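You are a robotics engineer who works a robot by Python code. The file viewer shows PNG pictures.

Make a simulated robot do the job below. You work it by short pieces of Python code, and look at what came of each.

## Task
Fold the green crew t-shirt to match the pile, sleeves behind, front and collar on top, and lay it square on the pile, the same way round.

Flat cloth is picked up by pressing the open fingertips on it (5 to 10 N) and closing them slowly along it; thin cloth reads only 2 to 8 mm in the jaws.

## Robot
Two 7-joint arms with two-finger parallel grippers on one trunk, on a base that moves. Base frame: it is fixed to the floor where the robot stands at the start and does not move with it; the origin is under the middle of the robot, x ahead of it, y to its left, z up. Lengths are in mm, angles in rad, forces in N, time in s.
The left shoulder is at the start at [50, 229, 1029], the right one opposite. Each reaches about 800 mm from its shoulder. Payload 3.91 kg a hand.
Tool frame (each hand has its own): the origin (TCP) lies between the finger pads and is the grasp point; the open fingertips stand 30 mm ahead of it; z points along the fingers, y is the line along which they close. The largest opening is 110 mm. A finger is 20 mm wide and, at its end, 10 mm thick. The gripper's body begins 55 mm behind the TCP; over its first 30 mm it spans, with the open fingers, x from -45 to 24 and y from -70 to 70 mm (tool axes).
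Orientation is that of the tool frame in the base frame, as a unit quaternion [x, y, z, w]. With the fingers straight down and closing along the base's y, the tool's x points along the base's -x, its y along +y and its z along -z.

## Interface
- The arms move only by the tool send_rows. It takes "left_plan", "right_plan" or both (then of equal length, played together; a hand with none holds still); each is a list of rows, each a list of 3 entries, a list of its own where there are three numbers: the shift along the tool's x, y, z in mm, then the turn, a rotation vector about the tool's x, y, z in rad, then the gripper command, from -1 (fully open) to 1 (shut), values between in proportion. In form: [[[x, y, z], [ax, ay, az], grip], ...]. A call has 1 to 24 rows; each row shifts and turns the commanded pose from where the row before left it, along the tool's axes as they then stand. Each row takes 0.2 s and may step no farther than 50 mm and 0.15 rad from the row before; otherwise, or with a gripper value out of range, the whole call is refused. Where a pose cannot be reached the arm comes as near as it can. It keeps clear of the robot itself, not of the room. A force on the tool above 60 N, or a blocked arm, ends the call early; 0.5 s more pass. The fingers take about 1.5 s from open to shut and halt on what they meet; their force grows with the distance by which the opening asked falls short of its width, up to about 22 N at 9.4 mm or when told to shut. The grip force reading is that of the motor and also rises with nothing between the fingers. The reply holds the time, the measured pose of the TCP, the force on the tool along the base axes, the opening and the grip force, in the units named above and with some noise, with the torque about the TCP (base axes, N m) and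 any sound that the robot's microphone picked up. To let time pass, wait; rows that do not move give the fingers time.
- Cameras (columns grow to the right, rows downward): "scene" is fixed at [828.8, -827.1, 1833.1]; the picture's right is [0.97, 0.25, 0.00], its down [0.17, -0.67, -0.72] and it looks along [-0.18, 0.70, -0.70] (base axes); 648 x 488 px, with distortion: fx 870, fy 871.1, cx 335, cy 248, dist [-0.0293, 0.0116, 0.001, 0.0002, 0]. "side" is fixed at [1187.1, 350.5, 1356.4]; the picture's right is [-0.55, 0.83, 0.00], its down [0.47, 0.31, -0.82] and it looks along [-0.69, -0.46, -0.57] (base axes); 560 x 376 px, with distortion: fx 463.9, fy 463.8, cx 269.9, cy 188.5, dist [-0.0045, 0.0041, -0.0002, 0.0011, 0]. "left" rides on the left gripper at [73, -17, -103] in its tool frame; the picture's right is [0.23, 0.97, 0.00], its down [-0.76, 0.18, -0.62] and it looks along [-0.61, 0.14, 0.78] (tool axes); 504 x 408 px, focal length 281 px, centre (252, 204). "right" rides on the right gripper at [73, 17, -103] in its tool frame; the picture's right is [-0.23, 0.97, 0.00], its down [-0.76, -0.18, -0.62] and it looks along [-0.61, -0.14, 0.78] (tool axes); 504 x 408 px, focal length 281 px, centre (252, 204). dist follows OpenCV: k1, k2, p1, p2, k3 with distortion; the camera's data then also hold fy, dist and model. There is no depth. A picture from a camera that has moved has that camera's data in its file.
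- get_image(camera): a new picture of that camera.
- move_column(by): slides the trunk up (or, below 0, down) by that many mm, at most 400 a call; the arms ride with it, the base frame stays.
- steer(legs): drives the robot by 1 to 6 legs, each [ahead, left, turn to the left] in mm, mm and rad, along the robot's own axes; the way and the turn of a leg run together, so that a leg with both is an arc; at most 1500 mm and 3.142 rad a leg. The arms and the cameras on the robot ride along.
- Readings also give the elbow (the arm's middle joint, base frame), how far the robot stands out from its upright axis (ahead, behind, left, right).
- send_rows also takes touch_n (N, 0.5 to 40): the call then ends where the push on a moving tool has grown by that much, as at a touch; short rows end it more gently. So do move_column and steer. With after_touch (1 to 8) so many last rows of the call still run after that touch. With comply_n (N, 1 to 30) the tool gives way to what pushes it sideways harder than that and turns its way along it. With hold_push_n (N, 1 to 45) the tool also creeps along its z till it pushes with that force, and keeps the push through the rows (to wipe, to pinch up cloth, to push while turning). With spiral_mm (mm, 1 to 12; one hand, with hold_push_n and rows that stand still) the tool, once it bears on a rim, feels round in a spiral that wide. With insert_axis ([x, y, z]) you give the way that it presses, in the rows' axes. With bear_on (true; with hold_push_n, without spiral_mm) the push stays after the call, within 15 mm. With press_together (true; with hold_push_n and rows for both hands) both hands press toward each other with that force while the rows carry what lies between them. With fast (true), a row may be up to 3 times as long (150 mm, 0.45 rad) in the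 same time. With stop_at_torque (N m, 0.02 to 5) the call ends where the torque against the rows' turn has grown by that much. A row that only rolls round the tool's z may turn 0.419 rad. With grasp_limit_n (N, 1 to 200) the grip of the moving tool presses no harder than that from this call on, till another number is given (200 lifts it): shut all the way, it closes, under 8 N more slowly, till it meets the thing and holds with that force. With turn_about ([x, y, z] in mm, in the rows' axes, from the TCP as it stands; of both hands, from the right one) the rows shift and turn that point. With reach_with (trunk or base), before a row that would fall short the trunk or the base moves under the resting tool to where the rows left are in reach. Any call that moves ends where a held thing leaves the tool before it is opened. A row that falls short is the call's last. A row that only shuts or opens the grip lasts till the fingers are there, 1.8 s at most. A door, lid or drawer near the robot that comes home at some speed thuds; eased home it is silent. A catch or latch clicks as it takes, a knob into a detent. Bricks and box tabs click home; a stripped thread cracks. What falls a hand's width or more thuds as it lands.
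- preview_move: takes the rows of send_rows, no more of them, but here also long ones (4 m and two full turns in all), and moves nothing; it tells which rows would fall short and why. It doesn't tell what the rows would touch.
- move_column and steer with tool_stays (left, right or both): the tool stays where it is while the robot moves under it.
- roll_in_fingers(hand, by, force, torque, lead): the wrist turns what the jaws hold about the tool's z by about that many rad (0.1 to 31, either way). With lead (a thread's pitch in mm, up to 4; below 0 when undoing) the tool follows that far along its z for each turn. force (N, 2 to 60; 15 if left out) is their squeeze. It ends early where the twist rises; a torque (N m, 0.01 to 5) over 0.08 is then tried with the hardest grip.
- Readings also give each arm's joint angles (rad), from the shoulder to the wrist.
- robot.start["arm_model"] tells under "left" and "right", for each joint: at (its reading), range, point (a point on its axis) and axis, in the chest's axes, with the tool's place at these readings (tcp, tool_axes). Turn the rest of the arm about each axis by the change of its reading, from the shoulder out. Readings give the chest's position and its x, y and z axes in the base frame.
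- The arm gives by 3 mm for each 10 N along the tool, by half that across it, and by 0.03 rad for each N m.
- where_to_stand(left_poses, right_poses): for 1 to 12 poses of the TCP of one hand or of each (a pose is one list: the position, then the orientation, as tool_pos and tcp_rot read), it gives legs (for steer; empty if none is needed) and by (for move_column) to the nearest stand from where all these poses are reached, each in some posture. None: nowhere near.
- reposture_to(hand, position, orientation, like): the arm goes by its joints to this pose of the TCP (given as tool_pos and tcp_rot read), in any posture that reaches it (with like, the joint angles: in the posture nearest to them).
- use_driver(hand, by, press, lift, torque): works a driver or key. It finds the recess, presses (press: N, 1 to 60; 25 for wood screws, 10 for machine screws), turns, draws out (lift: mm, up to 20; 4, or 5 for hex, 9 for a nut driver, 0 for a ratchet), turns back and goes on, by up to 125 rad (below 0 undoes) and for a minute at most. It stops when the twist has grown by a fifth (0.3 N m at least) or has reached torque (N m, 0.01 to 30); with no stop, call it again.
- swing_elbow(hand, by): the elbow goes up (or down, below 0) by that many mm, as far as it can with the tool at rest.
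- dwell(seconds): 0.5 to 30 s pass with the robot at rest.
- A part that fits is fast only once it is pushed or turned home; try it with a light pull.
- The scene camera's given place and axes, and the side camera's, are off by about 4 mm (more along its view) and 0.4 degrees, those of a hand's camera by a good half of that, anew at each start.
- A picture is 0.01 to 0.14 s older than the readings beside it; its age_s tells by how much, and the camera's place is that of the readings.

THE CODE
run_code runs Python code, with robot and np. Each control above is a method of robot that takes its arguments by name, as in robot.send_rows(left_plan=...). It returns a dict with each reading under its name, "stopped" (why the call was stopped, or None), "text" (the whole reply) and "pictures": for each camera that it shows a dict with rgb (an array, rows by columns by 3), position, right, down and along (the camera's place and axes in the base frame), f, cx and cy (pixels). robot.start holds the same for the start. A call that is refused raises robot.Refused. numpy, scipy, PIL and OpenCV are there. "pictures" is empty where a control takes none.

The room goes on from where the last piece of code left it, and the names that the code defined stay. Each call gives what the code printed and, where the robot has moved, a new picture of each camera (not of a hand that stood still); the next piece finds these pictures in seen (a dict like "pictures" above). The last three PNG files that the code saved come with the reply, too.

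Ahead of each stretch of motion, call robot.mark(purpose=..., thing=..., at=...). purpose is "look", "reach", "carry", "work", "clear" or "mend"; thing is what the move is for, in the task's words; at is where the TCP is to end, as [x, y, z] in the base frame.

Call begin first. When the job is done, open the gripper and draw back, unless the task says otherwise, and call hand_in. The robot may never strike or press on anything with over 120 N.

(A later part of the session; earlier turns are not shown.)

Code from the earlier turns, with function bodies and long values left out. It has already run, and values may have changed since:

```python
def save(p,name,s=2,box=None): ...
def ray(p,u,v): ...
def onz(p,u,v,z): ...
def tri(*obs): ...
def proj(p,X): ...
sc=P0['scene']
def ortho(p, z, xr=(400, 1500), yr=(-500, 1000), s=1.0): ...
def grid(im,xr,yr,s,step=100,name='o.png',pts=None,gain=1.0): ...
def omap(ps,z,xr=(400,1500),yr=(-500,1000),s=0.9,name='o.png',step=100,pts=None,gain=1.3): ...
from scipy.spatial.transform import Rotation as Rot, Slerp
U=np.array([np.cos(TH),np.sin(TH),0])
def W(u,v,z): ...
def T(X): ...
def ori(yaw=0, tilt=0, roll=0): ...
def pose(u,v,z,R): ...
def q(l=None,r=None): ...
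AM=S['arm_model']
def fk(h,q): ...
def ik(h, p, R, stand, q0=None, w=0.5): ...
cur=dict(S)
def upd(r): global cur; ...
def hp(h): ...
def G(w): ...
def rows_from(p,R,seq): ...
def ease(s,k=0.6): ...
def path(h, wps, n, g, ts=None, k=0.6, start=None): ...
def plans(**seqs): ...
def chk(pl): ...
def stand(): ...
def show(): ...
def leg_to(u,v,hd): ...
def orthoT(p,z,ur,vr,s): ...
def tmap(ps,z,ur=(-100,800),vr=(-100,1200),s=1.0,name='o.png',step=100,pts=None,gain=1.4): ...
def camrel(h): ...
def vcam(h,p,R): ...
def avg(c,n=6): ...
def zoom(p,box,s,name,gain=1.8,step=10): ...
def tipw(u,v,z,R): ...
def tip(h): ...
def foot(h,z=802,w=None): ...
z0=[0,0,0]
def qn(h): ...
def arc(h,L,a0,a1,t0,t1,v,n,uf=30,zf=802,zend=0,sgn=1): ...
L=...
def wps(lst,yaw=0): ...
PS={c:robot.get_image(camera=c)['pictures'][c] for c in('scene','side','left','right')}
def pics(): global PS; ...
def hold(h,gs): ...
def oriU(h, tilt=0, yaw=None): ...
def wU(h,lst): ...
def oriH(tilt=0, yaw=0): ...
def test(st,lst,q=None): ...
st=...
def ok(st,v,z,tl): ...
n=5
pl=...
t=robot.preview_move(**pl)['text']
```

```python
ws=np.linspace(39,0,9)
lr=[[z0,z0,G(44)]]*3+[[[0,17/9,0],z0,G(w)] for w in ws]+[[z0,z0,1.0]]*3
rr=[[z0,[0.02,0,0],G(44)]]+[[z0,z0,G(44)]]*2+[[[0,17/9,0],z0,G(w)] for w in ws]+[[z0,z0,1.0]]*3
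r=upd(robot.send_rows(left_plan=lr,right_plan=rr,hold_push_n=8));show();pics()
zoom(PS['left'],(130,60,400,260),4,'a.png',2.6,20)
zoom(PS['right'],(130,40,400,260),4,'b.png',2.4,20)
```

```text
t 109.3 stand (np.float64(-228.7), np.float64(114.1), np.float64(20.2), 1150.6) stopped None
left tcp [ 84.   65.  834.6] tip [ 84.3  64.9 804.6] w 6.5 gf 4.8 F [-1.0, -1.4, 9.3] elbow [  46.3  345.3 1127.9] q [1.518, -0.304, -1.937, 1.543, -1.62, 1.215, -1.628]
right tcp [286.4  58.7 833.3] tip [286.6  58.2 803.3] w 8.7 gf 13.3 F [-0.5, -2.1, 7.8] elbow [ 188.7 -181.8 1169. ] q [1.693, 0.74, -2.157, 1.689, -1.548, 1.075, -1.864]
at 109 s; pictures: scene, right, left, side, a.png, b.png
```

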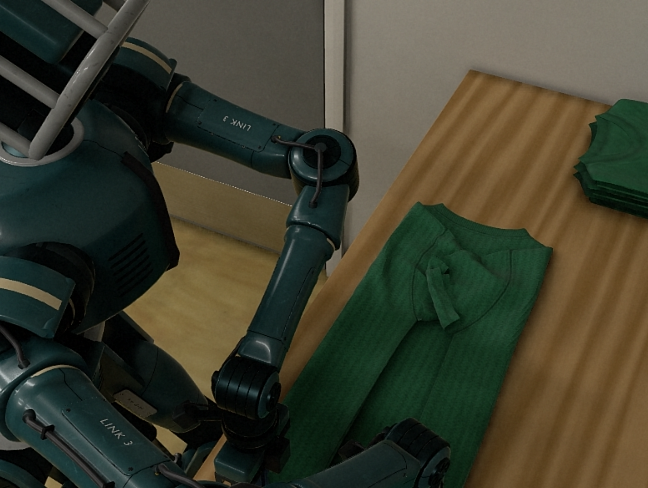

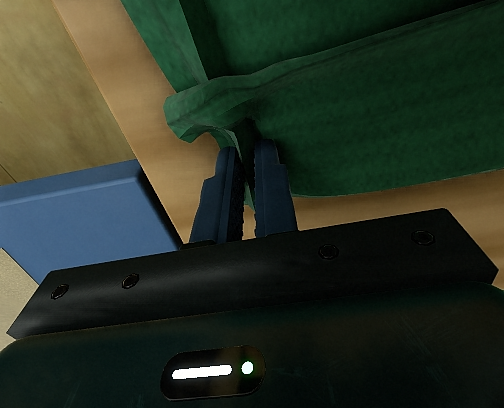

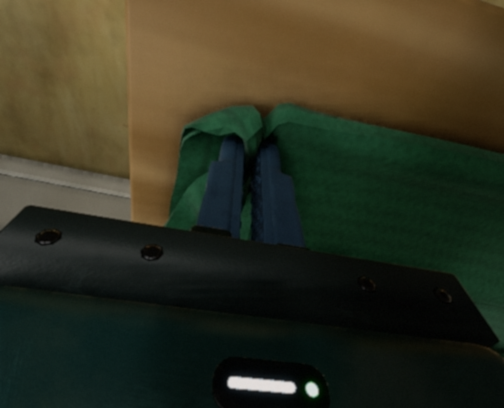

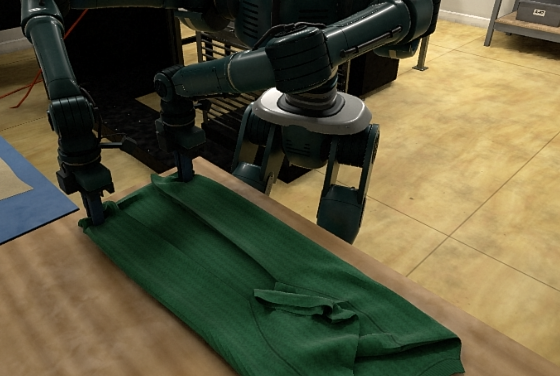

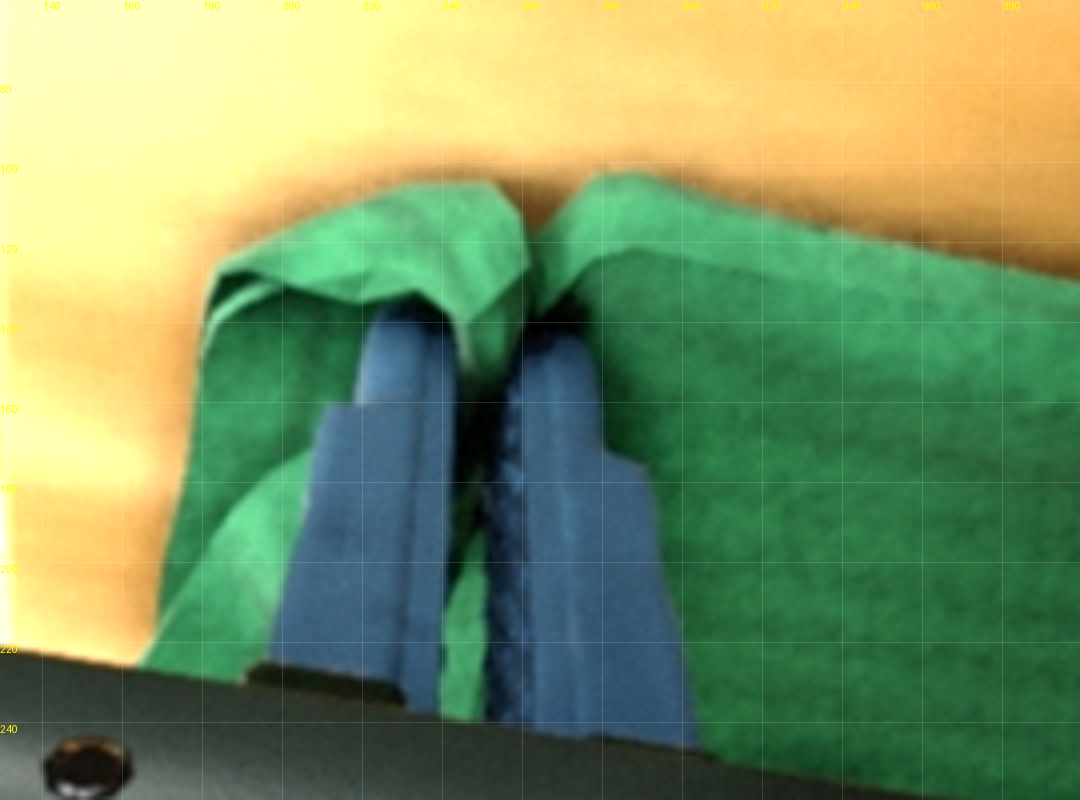

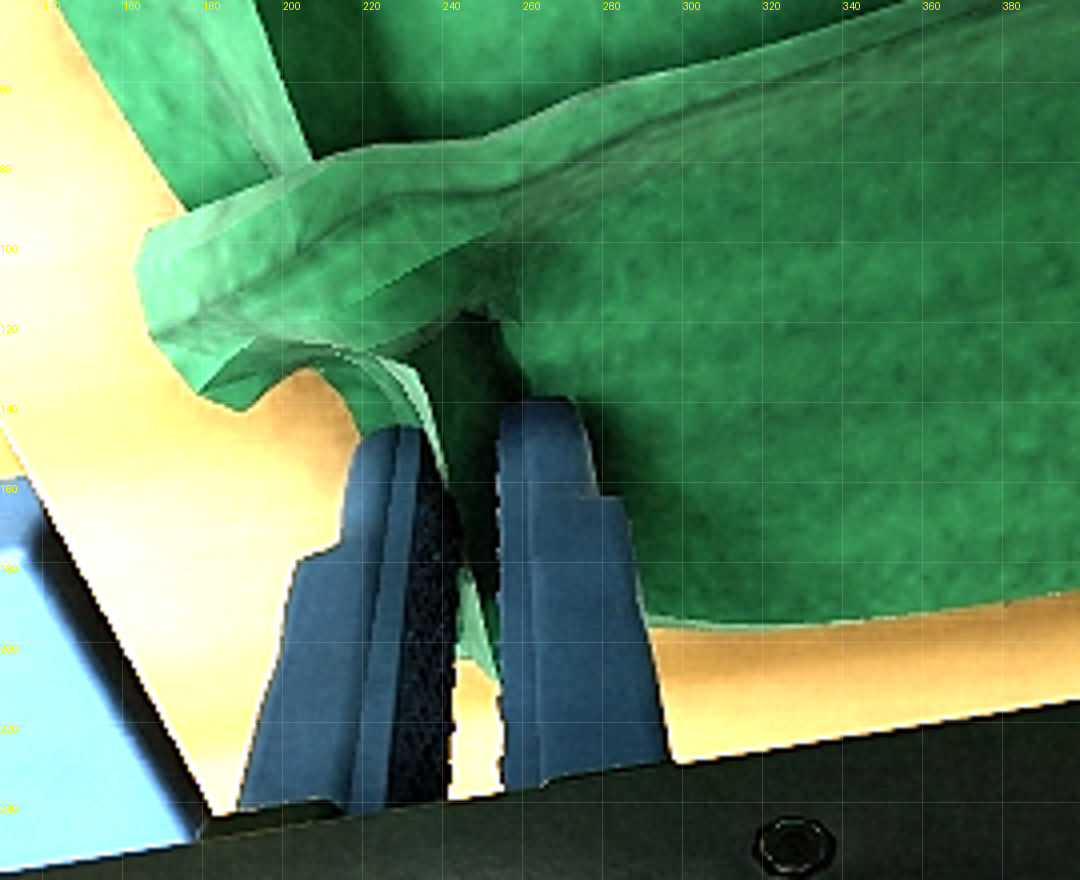

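```python
robot.mark(purpose='work',thing='green crew t-shirt: fold the hem up to the shoulders',at=list(map(float,W(84,160,1025))))
def wH(u,dv,lst): return [tipw(u,v+dv,z,oriH(t)) for v,z,t in lst]
lst=[(72,850,2),(102,930,6),(152,996,10)]
n=9
pl=plans(left=hold('left',[1.0])+path('left',wH(84,0,lst),n,1.0,k=0.6),right=hold('right',[1.0])+path('right',wH(286.5,-6,lst),n,1.0,k=0.6))
chk(pl);t=robot.preview_move(**pl)['text'];print(t)
if 'every row' in t:
    r=upd(robot.send_rows(**pl));show();pics()
    zoom(PS['side'],(30,40,480,376),3,'a.png',1.8,20)
```

```text
left_plan 10 max step 32.1 0.026
right_plan 10 max step 31.8 0.026
every row is in reach
t 111.8 stand (np.float64(-228.7), np.float64(114.1), np.float64(20.2), 1148.7) stopped None
left tcp [  85.2  157.8 1022.7] tip [ 85.1 152.7 993.1] w 5.7 gf 2.0 F [-0.3, 0.0, -0.2] elbow [  10.3  481.1 1210.2] q [1.77, 0.159, -1.552, 1.895, -1.332, 1.389, -1.759]
right tcp [ 287.3  152.6 1021.6] tip [287.1 147.3 992.1] w 8.4 gf 12.3 F [-0.1, 0.2, -0.3] elbow [ 187.6  -93.7 1253.9] q [1.972, 0.431, -1.976, 1.473, -1.227, 1.566, -1.855]
at 112 s; pictures: scene, right, left, side, a.png
```

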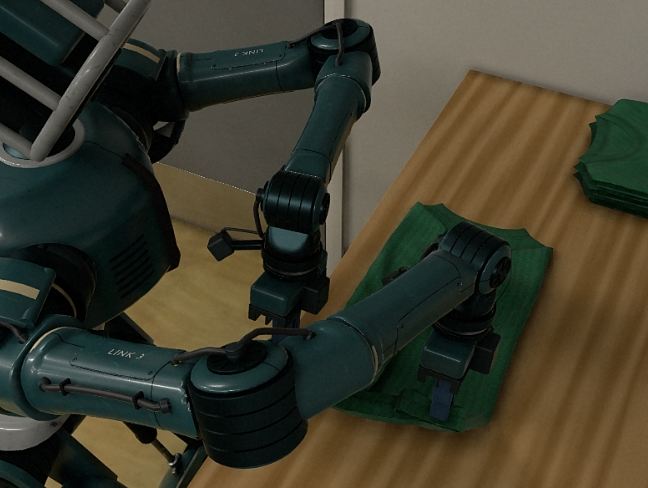

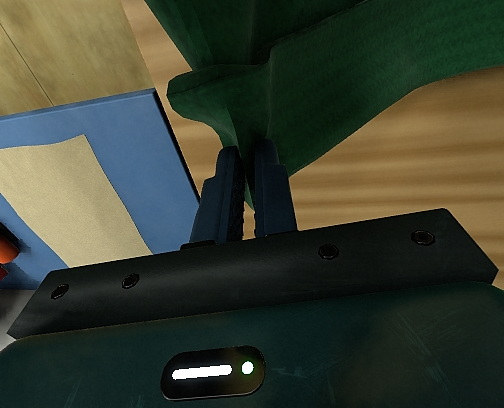

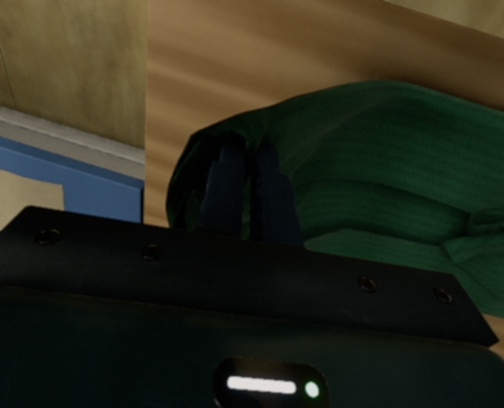

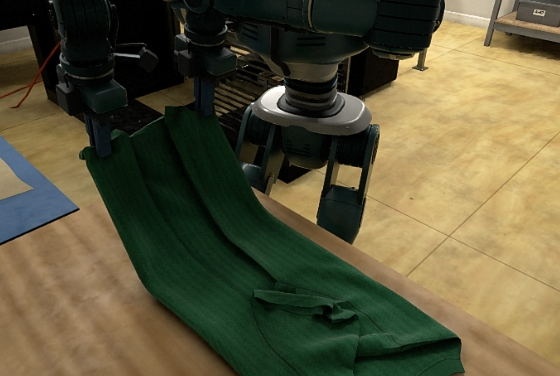

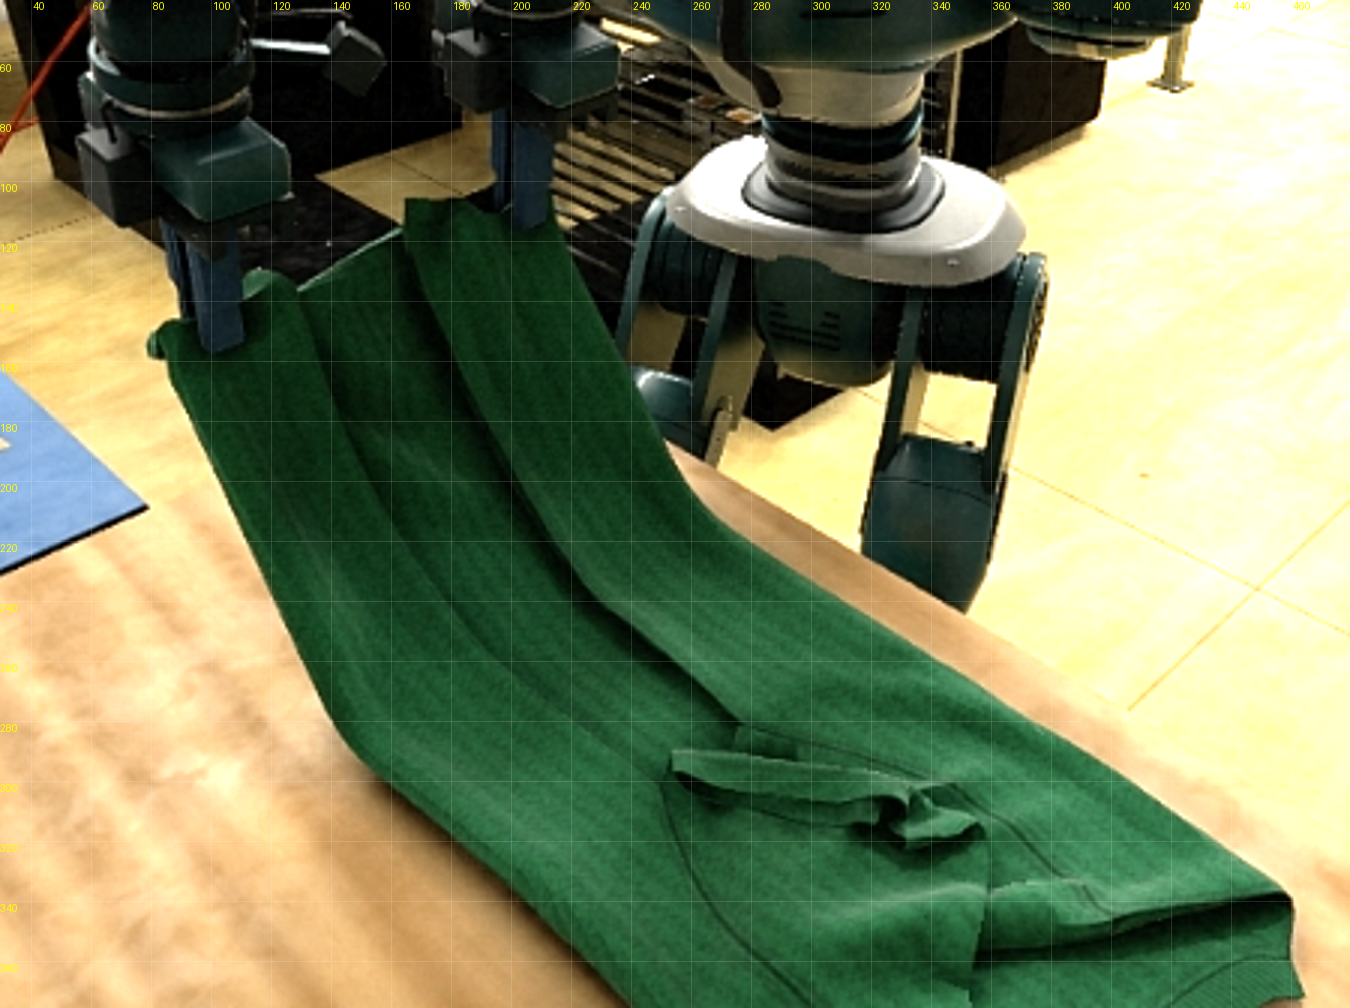

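```python
robot.mark(purpose='work',thing='green crew t-shirt: fold the hem up to the shoulders',at=list(map(float,W(85,420,1023))))
s=stand()
r=upd(robot.steer(legs=[leg_to(s[0],s[1]+262,s[2])]));show();pics()
zoom(PS['side'],(30,40,480,376),3,'a.png',1.8,20)
tmap([PS['scene']],804,ur=(0,450),vr=(100,900),s=1.6,name='b.png',step=25,gain=2)
```

```text
t 114.9 stand (np.float64(-228.5), np.float64(377.7), np.float64(20.0), 1148.7) stopped None
left tcp [  88.7  417.5 1022.2] tip [ 88.5 412.4 992.6] w 5.7 gf 2.7 F [-0.3, 0.1, -0.2] elbow [  15.2  741.8 1210.1] q [1.77, 0.159, -1.552, 1.897, -1.332, 1.389, -1.759]
right tcp [ 291.1  410.6 1021.4] tip [291.  405.4 991.9] w 8.4 gf 11.8 F [-0.1, -0.1, -0.2] elbow [ 189.6  165.8 1254. ] q [1.97, 0.433, -1.976, 1.475, -1.227, 1.564, -1.855]
at 115 s; pictures: scene, right, left, side, a.png, b.png
```

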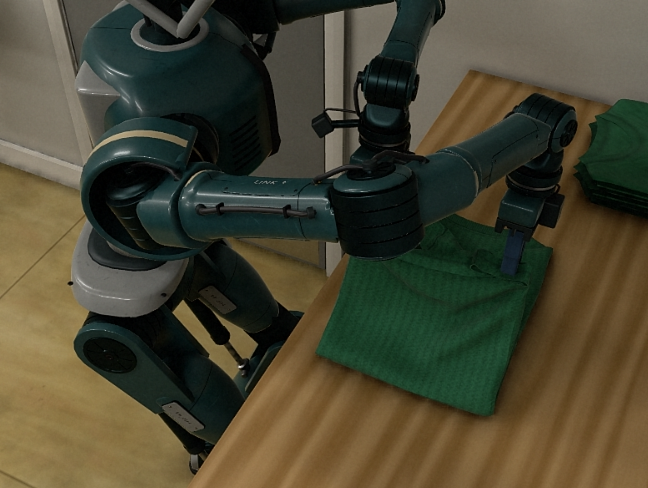

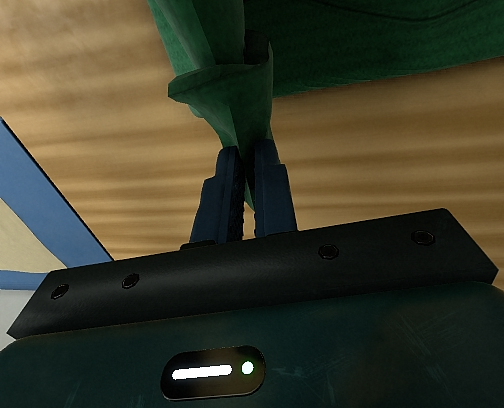

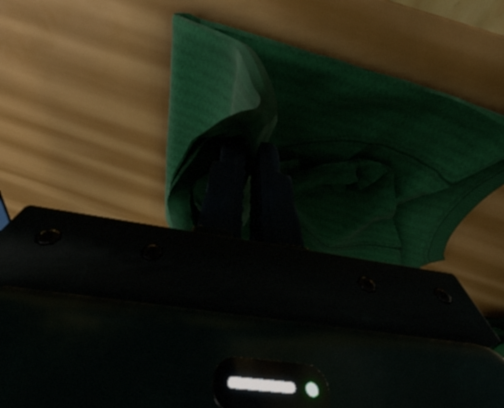

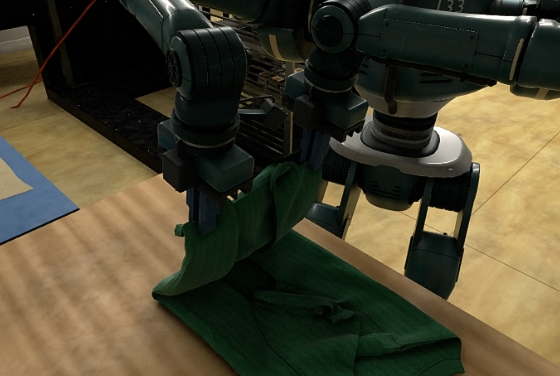

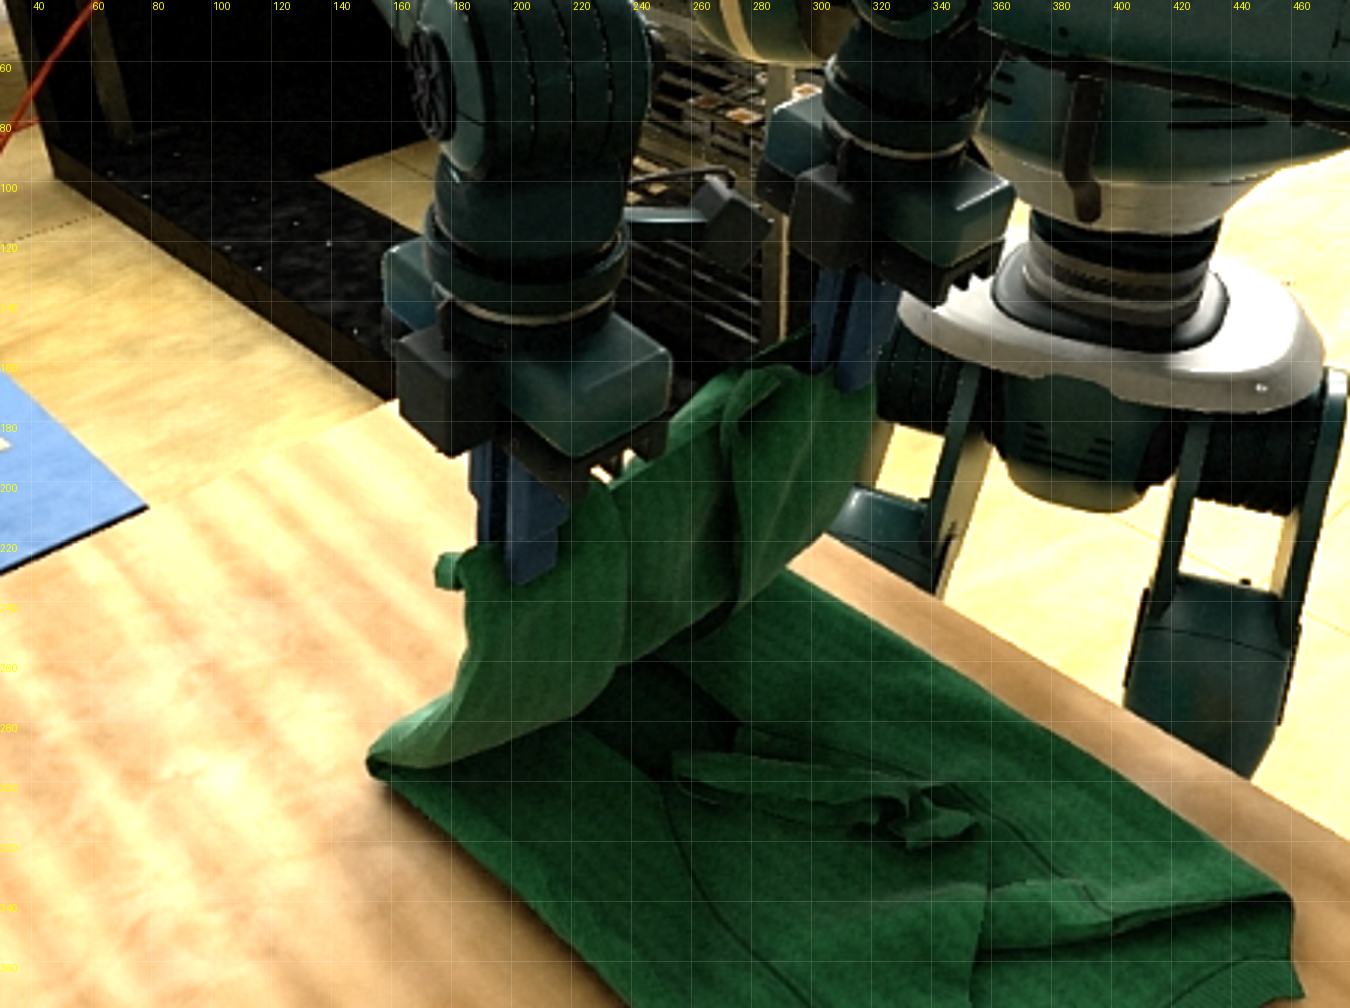

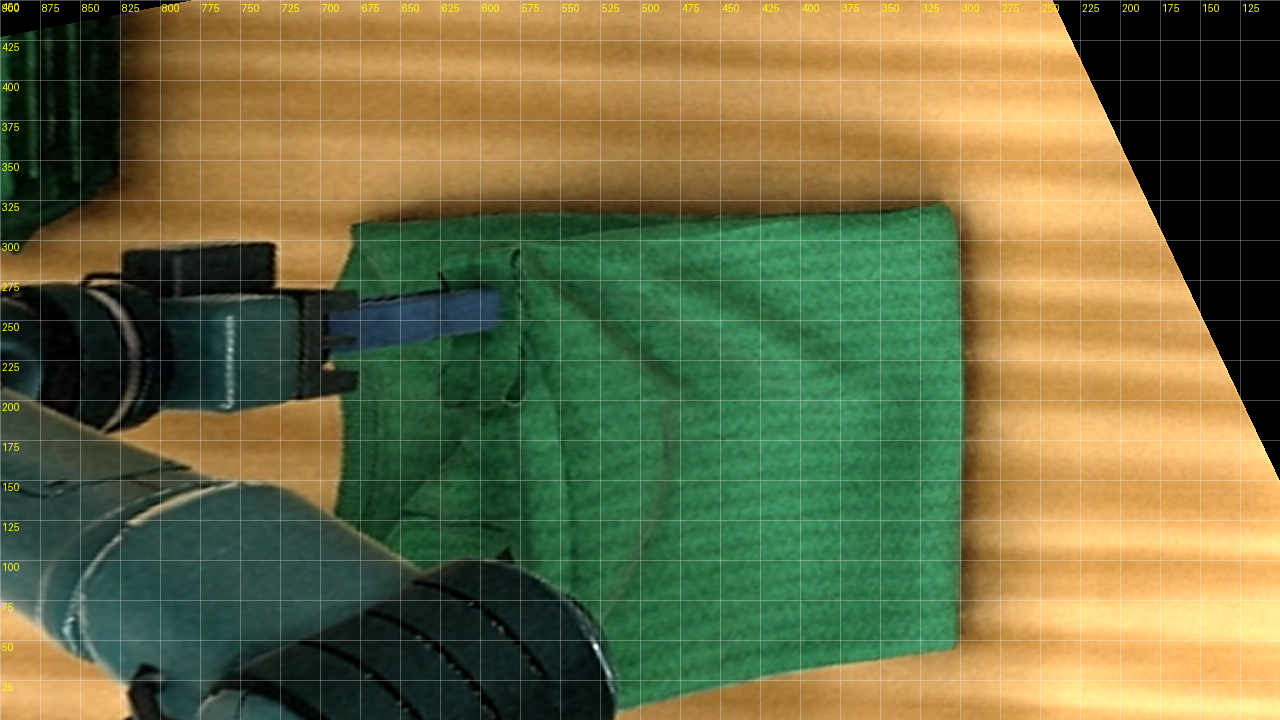

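```python
robot.mark(purpose='work',thing='green crew t-shirt: fold the hem up to the shoulders',at=list(map(float,W(84,618,872))))
s=stand()
r=upd(robot.steer(legs=[leg_to(s[0]-3,s[1]+105,s[2])]));show()
lst=[(562,940,20),(590,885,27),(603,846,30)]
n=8
pl=plans(left=path('left',wH(85,0,lst),n,1.0,k=0.7),right=path('right',wH(284,-6,lst),n,1.0,k=0.7))
chk(pl);t=robot.preview_move(**pl)['text'];print(t)
if 'every row' in t:
    r=upd(robot.send_rows(**pl));show();pics()
    zoom(PS['side'],(130,100,500,376),3,'a.png',1.8,20)
    tmap([PS['scene']],808,ur=(0,450),vr=(100,900),s=1.6,name='b.png',step=25,gain=2)
```

```text
t 117.0 stand (np.float64(-227.0), np.float64(480.9), np.float64(20.1), 1148.6) stopped None
left tcp [  86.7  521.6 1022.1] tip [ 86.5 516.5 992.5] w 5.7 gf 2.1 F [-0.1, 0.1, 0.0] elbow [  14.1  845.7 1209.9] q [1.77, 0.159, -1.552, 1.897, -1.332, 1.389, -1.759]
right tcp [ 289.   514.7 1021.2] tip [288.9 509.4 991.7] w 8.4 gf 12.2 F [0.0, 0.2, -0.4] elbow [ 187.6  269.3 1254.1] q [1.97, 0.433, -1.976, 1.475, -1.227, 1.564, -1.855]
left_plan 8 max step 31.2 0.066
right_plan 8 max step 31.1 0.065
every row is in reach
t 119.3 stand (np.float64(-227.0), np.float64(481.2), np.float64(20.1), 1148.3) stopped None
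left tcp [ 84.8 618.4 872.3] tip [ 85.  603.6 846.2] w 3.8 gf 22.1 F [-0.2, 0.2, 0.0] elbow [ -79.4  959.7 1089. ] q [1.349, 0.637, -1.695, 2.005, -1.546, 0.976, -2.199]
right tcp [283.4 612.4 871.3] tip [283.5 597.5 845.3] w 8.0 gf 11.4 F [0.3, 0.0, 0.4] elbow [ 155.7  453.5 1136.1] q [1.564, -0.175, -2.135, 0.724, -1.332, 1.688, -1.944]
at 119 s; pictures: scene, right, left, side, a.png, b.png
```

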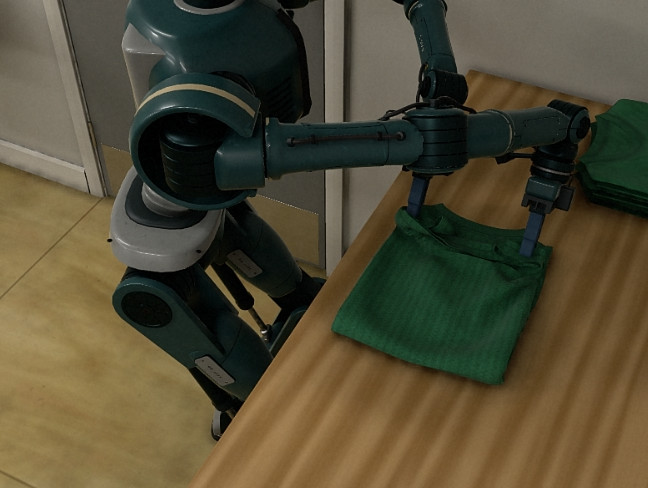

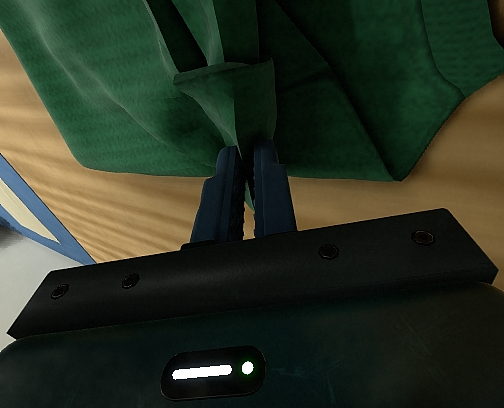

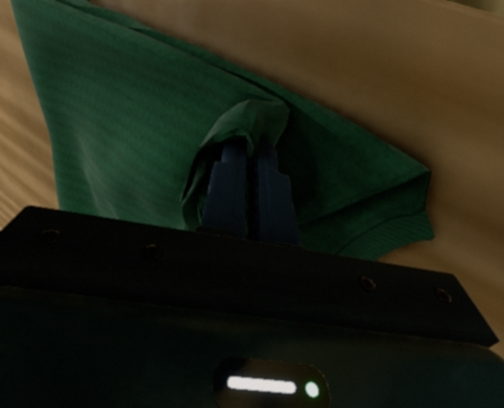

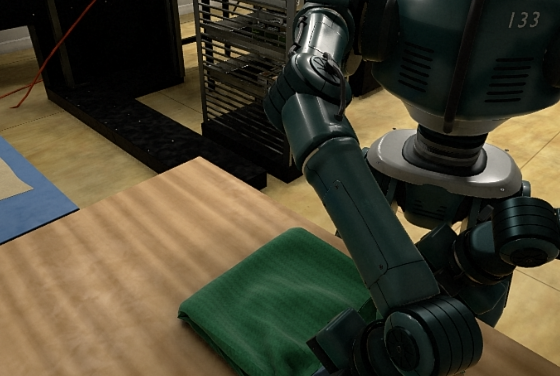

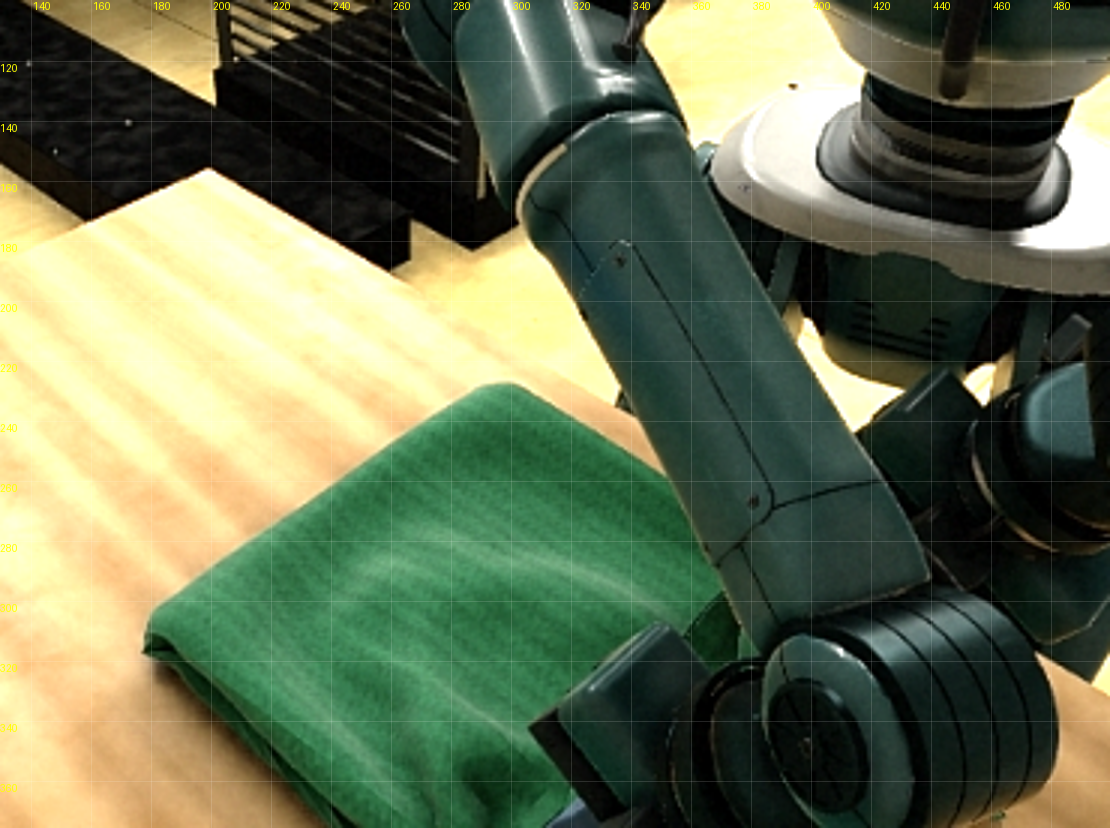

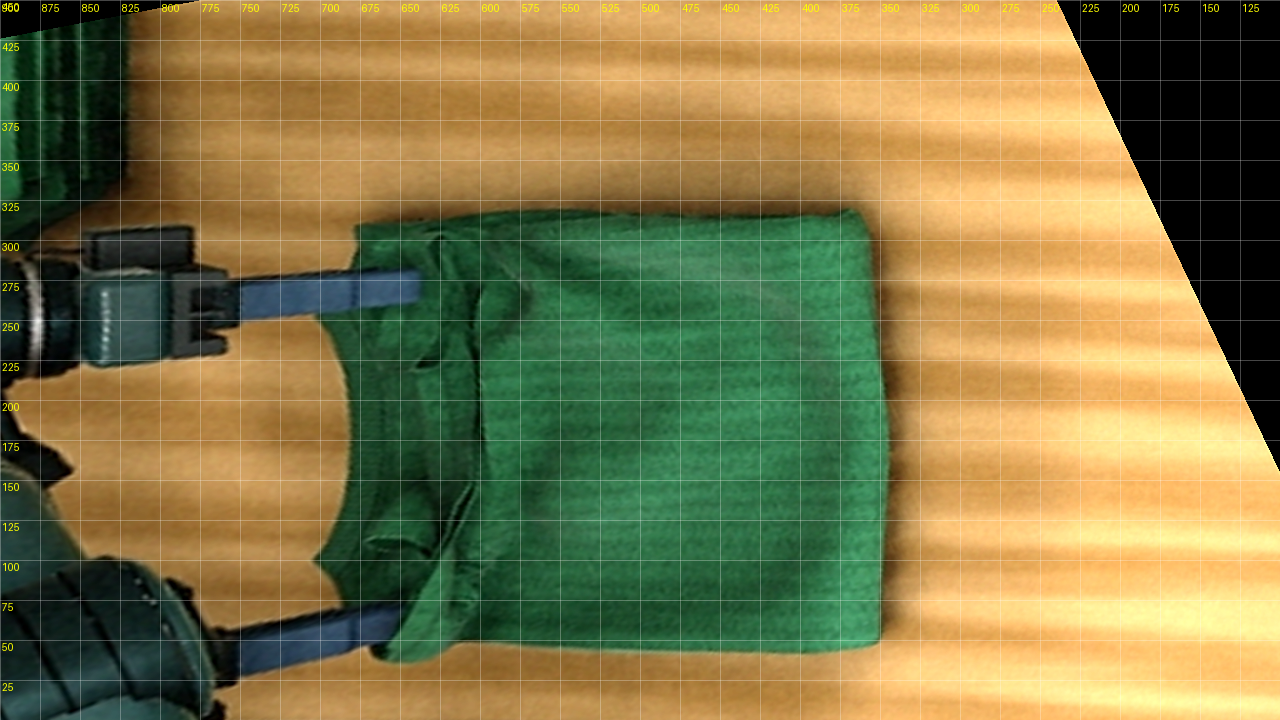

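```python
robot.mark(purpose='clear',thing='hem of the green crew t-shirt',at=list(map(float,W(85,680,905))))
op=[G(18),G(32)]
lst=[(622,830,20),(655,822,10),(680,824,5),(680,875,3)]
n=10
pl=plans(left=hold('left',op)+path('left',wH(86,0,lst),n,G(34),k=0.6),right=hold('right',op)+path('right',wH(282,-6,lst),n,G(34),k=0.6))
chk(pl);t=robot.preview_move(**pl)['text'];print(t)
if 'every row' in t:
    r=upd(robot.send_rows(**pl));show();pics()
    zoom(PS['scene'],(320,170,580,400),5,'a.png',2.2,20)
    tmap([PS['scene']],808,ur=(0,450),vr=(100,900),s=1.6,name='b.png',step=25,gain=2)
```

```text
left_plan 12 max step 18.8 0.081
right_plan 12 max step 18.8 0.081
every row is in reach
t 122.8 stand (np.float64(-227.0), np.float64(481.2), np.float64(20.1), 1148.1) stopped None
left tcp [ 86.7 681.8 904.6] tip [ 86.5 680.  874.7] w 33.8 gf 0.0 F [-0.2, 0.0, -0.1] elbow [ -59.2  950.2 1146.1] q [1.58, 0.578, -1.763, 2.042, -1.621, 1.349, -2.032]
right tcp [281.9 675.6 905.5] tip [281.9 673.9 875.6] w 35.0 gf 0.2 F [0.0, -0.2, -0.1] elbow [ 176.4  414.8 1167.9] q [1.66, -0.028, -1.969, 0.949, -1.271, 1.361, -1.876]
at 123 s; pictures: scene, right, left, side, a.png, b.png
```

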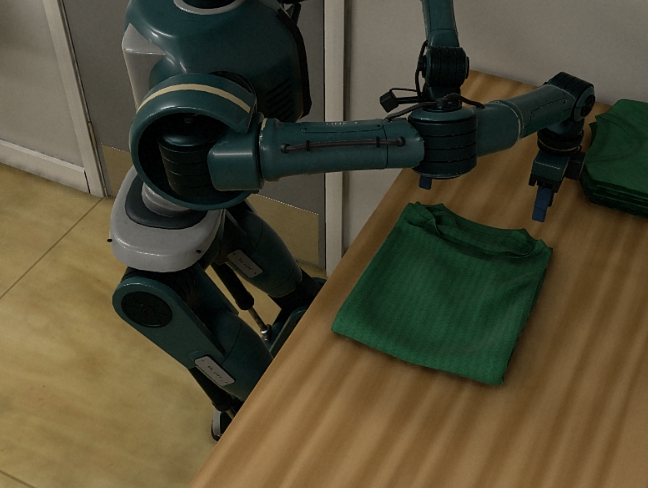

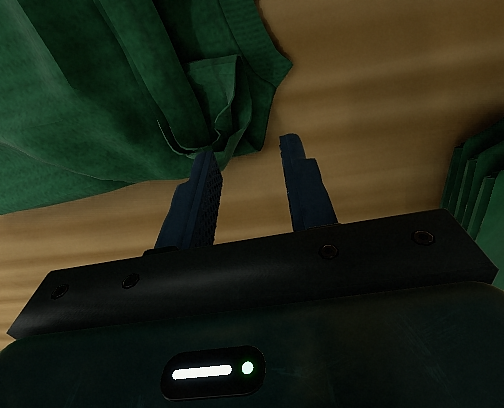

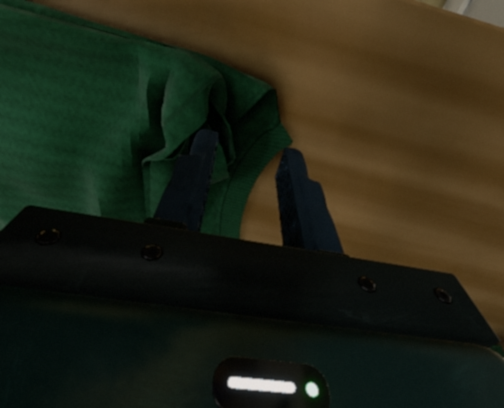

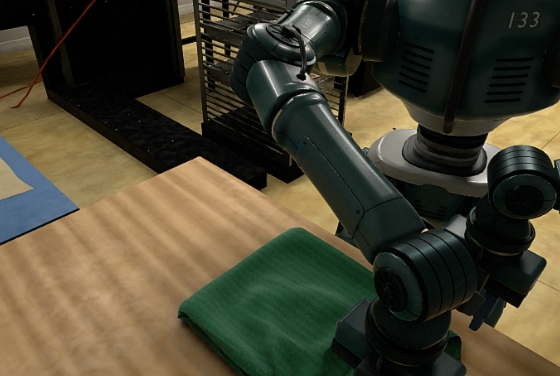

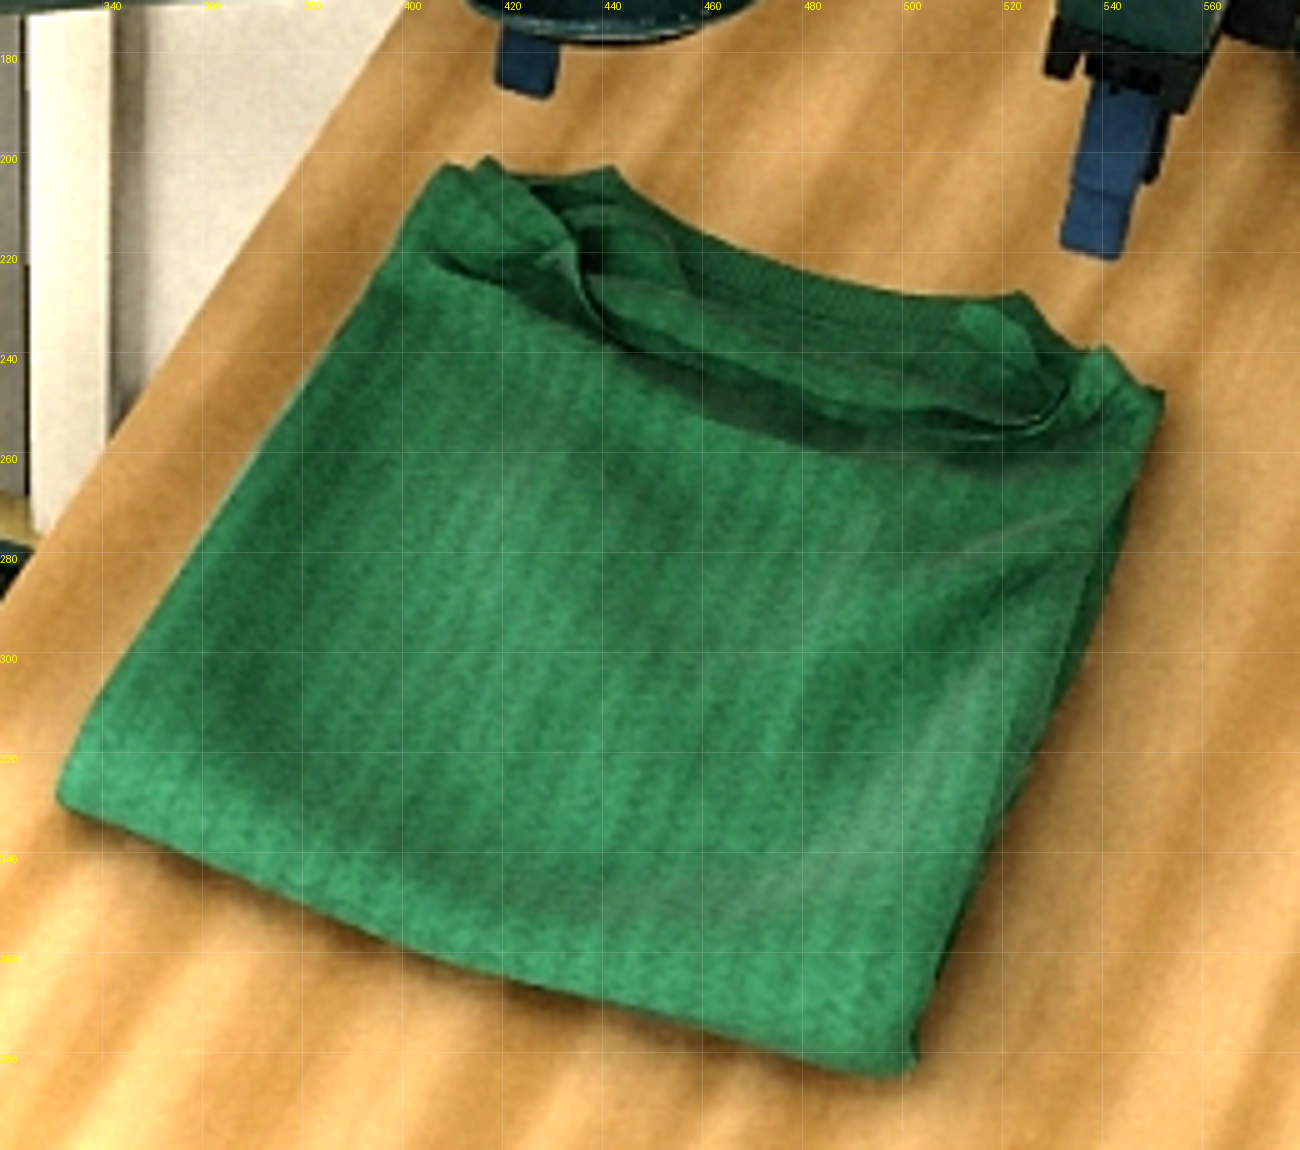

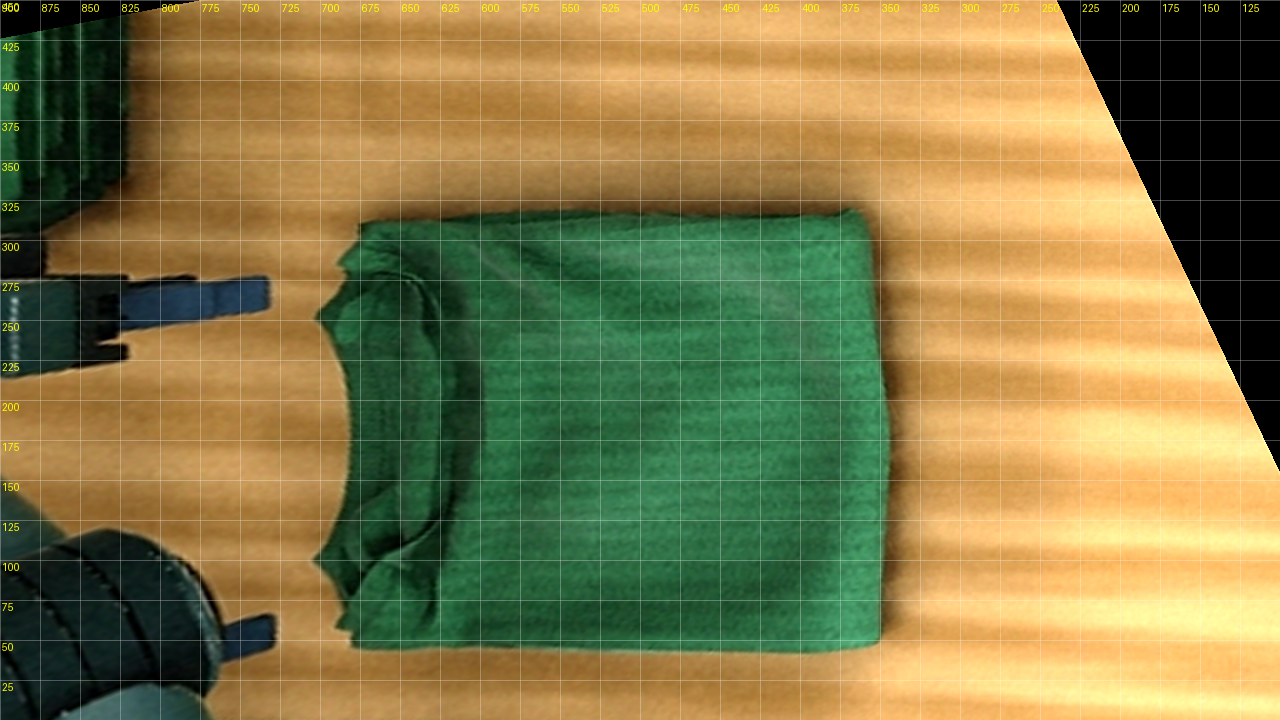

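```python
print('door bottom',[T(onz(sc,*a,0)) for a in((108,196),(318,266),(326,275),(100,197))])
print('wall by left cam start',[T(onz(L,*a,0)) for a in((330,198),)])
def sweep(h,p,R,st,n=40,seed=0):
    rng=np.random.default_rng(seed);rg=np.array(AM[h]['range']);out=[]
    for i in range(n):
        q0=rg[:,0]+rng.random(7)*(rg[:,1]-rg[:,0])
        q,e,pts=ik(h,p,R,st,q0,w=0.05)
        if e<0.8: out.append((q,pts[3]))
    return out
def rep(name,h,p,R,st):
    o=sweep(h,p,R,st);print(name,h,len(o))
    o.sort(key=lambda x:(x[0][5]>0,x[1][2]))
    last=None
    for q,el in o:
        if last is None or np.abs(q-last).max()>0.45: print('   ',q.round(2),el.round());last=q
def oriS(tilt,cam,yaw=0):
    # jaws close in the u-z plane; cam=+1: camera on the -v side
    return Rot.from_euler('z',np.radians(yaw))*oriU('left',tilt,90*cam)
st=(-250,560,0,1150)
for h,v in(('left',660),('right',460)):
    for cam in(1,-1):
        rep(f'edge cam{cam}',h,*tipw(-40,v,1030,oriS(-15,cam)),st)
```

```text
door bottom [array([-1147.2,  1173.1,     0. ]), array([-393.2, 1178.9,    0. ]), array([-355.6, 1155.7,    0. ]), array([-1167.7,  1158. ,    -0. ])]
Traceback (most recent call last):
  File "code62", line 3, in <module>
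    print('wall by left cam start',[T(onz(L,*a,0)) for a in((330,198),)])
                                      ~~~^^^^^^^^
  File "code2", line 12, in onz
    o,d=ray(p,u,v); return o+d*(z-o[2])/d[2]
        ~~~^^^^^^^
  File "code2", line 3, in ray
    fx=p['f']; fy=p.get('fy',fx)
       ~^^^^^
TypeError: 'int' object is not subscriptable
at 123 s; pictures: none, as the robot has not moved
```

```python
def sweep(h,p,R,st,n=30,seed=0):
    rng=np.random.default_rng(seed);rg=np.array(AM[h]['range']);out=[]
    for i in range(n):
        q0=rg[:,0]+rng.random(7)*(rg[:,1]-rg[:,0])
        q,e,pts=ik(h,p,R,st,q0,w=0.05)
        if e<0.8: out.append((q,pts[3]))
    return out
def rep(name,h,p,R,st):
    o=sweep(h,p,R,st);print(name,h,len(o))
    o.sort(key=lambda x:(x[0][5]>0,x[1][2]))
    last=None
    for q,el in o:
        if last is None or np.abs(q-last).max()>0.45: print('   ',q.round(2),el.round());last=q
def oriS(tilt,cam,yaw=0):
    # jaws close in the u-z plane; cam=+1: camera on the -v side
    return Rot.from_euler('z',np.radians(yaw))*oriU('left',tilt,90*cam)
st=(-250,560,0,1150)
for h,v in(('left',660),('right',460)):
    for cam in(1,-1):
        rep(f'edge cam{cam}',h,*tipw(-40,v,1030,oriS(-15,cam)),st)
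        rep(f'laid cam{cam}',h,*tipw(214,v,830,oriS(-35,cam)),st)
```

```text
edge cam1 left 9
    [ 1.34  0.47 -0.97  2.36  2.06 -1.97 -2.71] [  78.  916. 1097.]
    [ 2.52  0.52 -2.09  2.36  2.5  -1.14  2.9 ] [ -30.  929. 1369.]
    [ 1.33  0.47 -0.96  2.36 -1.08  1.98  0.43] [  79.  914. 1094.]
    [-0.98  2.51  1.39  2.36 -0.84  1.36  0.01] [  19.  956. 1293.]
    [ 2.69  0.42 -2.25  2.36 -0.48  1.04 -0.42] [ -61.  901. 1404.]
laid cam1 left 5
    [ 1.19  0.17 -1.27  0.85 -1.62  1.98 -0.87] [  89.  823. 1042.]
    [ 1.39  0.18 -1.76  0.85 -1.18  1.78 -0.91] [ 103.  826. 1092.]
    [ 1.61  0.07 -2.35  0.85 -0.64  1.58 -1.06] [ 111.  796. 1149.]
edge cam-1 left 13
    [ 1.33  0.47 -0.96  2.36  2.06 -1.98  0.43] [  79.  914. 1094.]
    [ 1.81  0.64 -1.41  2.36  2.18 -1.59  0.2 ] [  53.  957. 1214.]
    [-1.07  2.5   1.48  2.36  2.27 -1.42  0.06] [  29.  959. 1273.]
    [ 1.41  0.51 -1.03  2.36 -1.07  1.9  -2.75] [  77.  926. 1116.]
    [ 2.43  0.56 -2.01  2.36 -0.69  1.19  2.97] [ -17.  938. 1352.]
laid cam-1 left 7
    [ 1.19  0.17 -1.27  0.85  1.52 -1.98 -0.87] [  89.  823. 1042.]
    [ 1.19  0.17 -1.27  0.85 -1.62  1.98  2.27] [  89.  823. 1042.]
    [ 1.6   0.08 -2.31  0.85 -0.67  1.59  2.09] [ 110.  798. 1146.]
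edge cam1 right 13
    [ 1.33  0.47 -0.96  2.36  2.06 -1.98  0.43] [  79.  206. 1094.]
    [ 1.8   0.63 -1.4   2.36  2.17 -1.6   0.2 ] [  54.  163. 1212.]
    [-1.07  2.5   1.48  2.36  2.27 -1.42  0.06] [  29.  161. 1273.]
    [ 1.4   0.51 -1.02  2.36 -1.07  1.92 -2.74] [  77.  196. 1112.]
    [ 2.43  0.56 -2.01  2.36 -0.69  1.19  2.97] [ -17.  182. 1352.]
laid cam1 right 7
    [ 1.2   0.17 -1.27  0.85  1.52 -1.98 -0.87] [  89.  297. 1042.]
    [ 1.19  0.17 -1.27  0.85 -1.62  1.98  2.27] [  89.  297. 1042.]
    [ 1.6   0.08 -2.3   0.85 -0.69  1.59  2.1 ] [ 110.  320. 1145.]
edge cam-1 right 9
    [ 1.34  0.47 -0.96  2.36  2.06 -1.97 -2.71] [  79.  205. 1096.]
    [ 2.52  0.52 -2.09  2.36  2.51 -1.14  2.9 ] [ -30.  192. 1370.]
    [ 1.33  0.47 -0.96  2.36 -1.08  1.98  0.43] [  79.  206. 1094.]
    [-0.98  2.51  1.39  2.36 -0.84  1.36  0.01] [  19.  164. 1293.]
    [ 2.69  0.42 -2.25  2.36 -0.48  1.04 -0.42] [ -61.  219. 1404.]
laid cam-1 right 5
    [ 1.19  0.17 -1.27  0.84 -1.62  1.98 -0.87] [  89.  298. 1042.]
    [ 1.39  0.18 -1.76  0.84 -1.18  1.78 -0.91] [ 103.  294. 1092.]
    [ 1.61  0.07 -2.35  0.84 -0.64  1.58 -1.06] [ 111.  324. 1149.]
at 123 s; pictures: none, as the robot has not moved
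```

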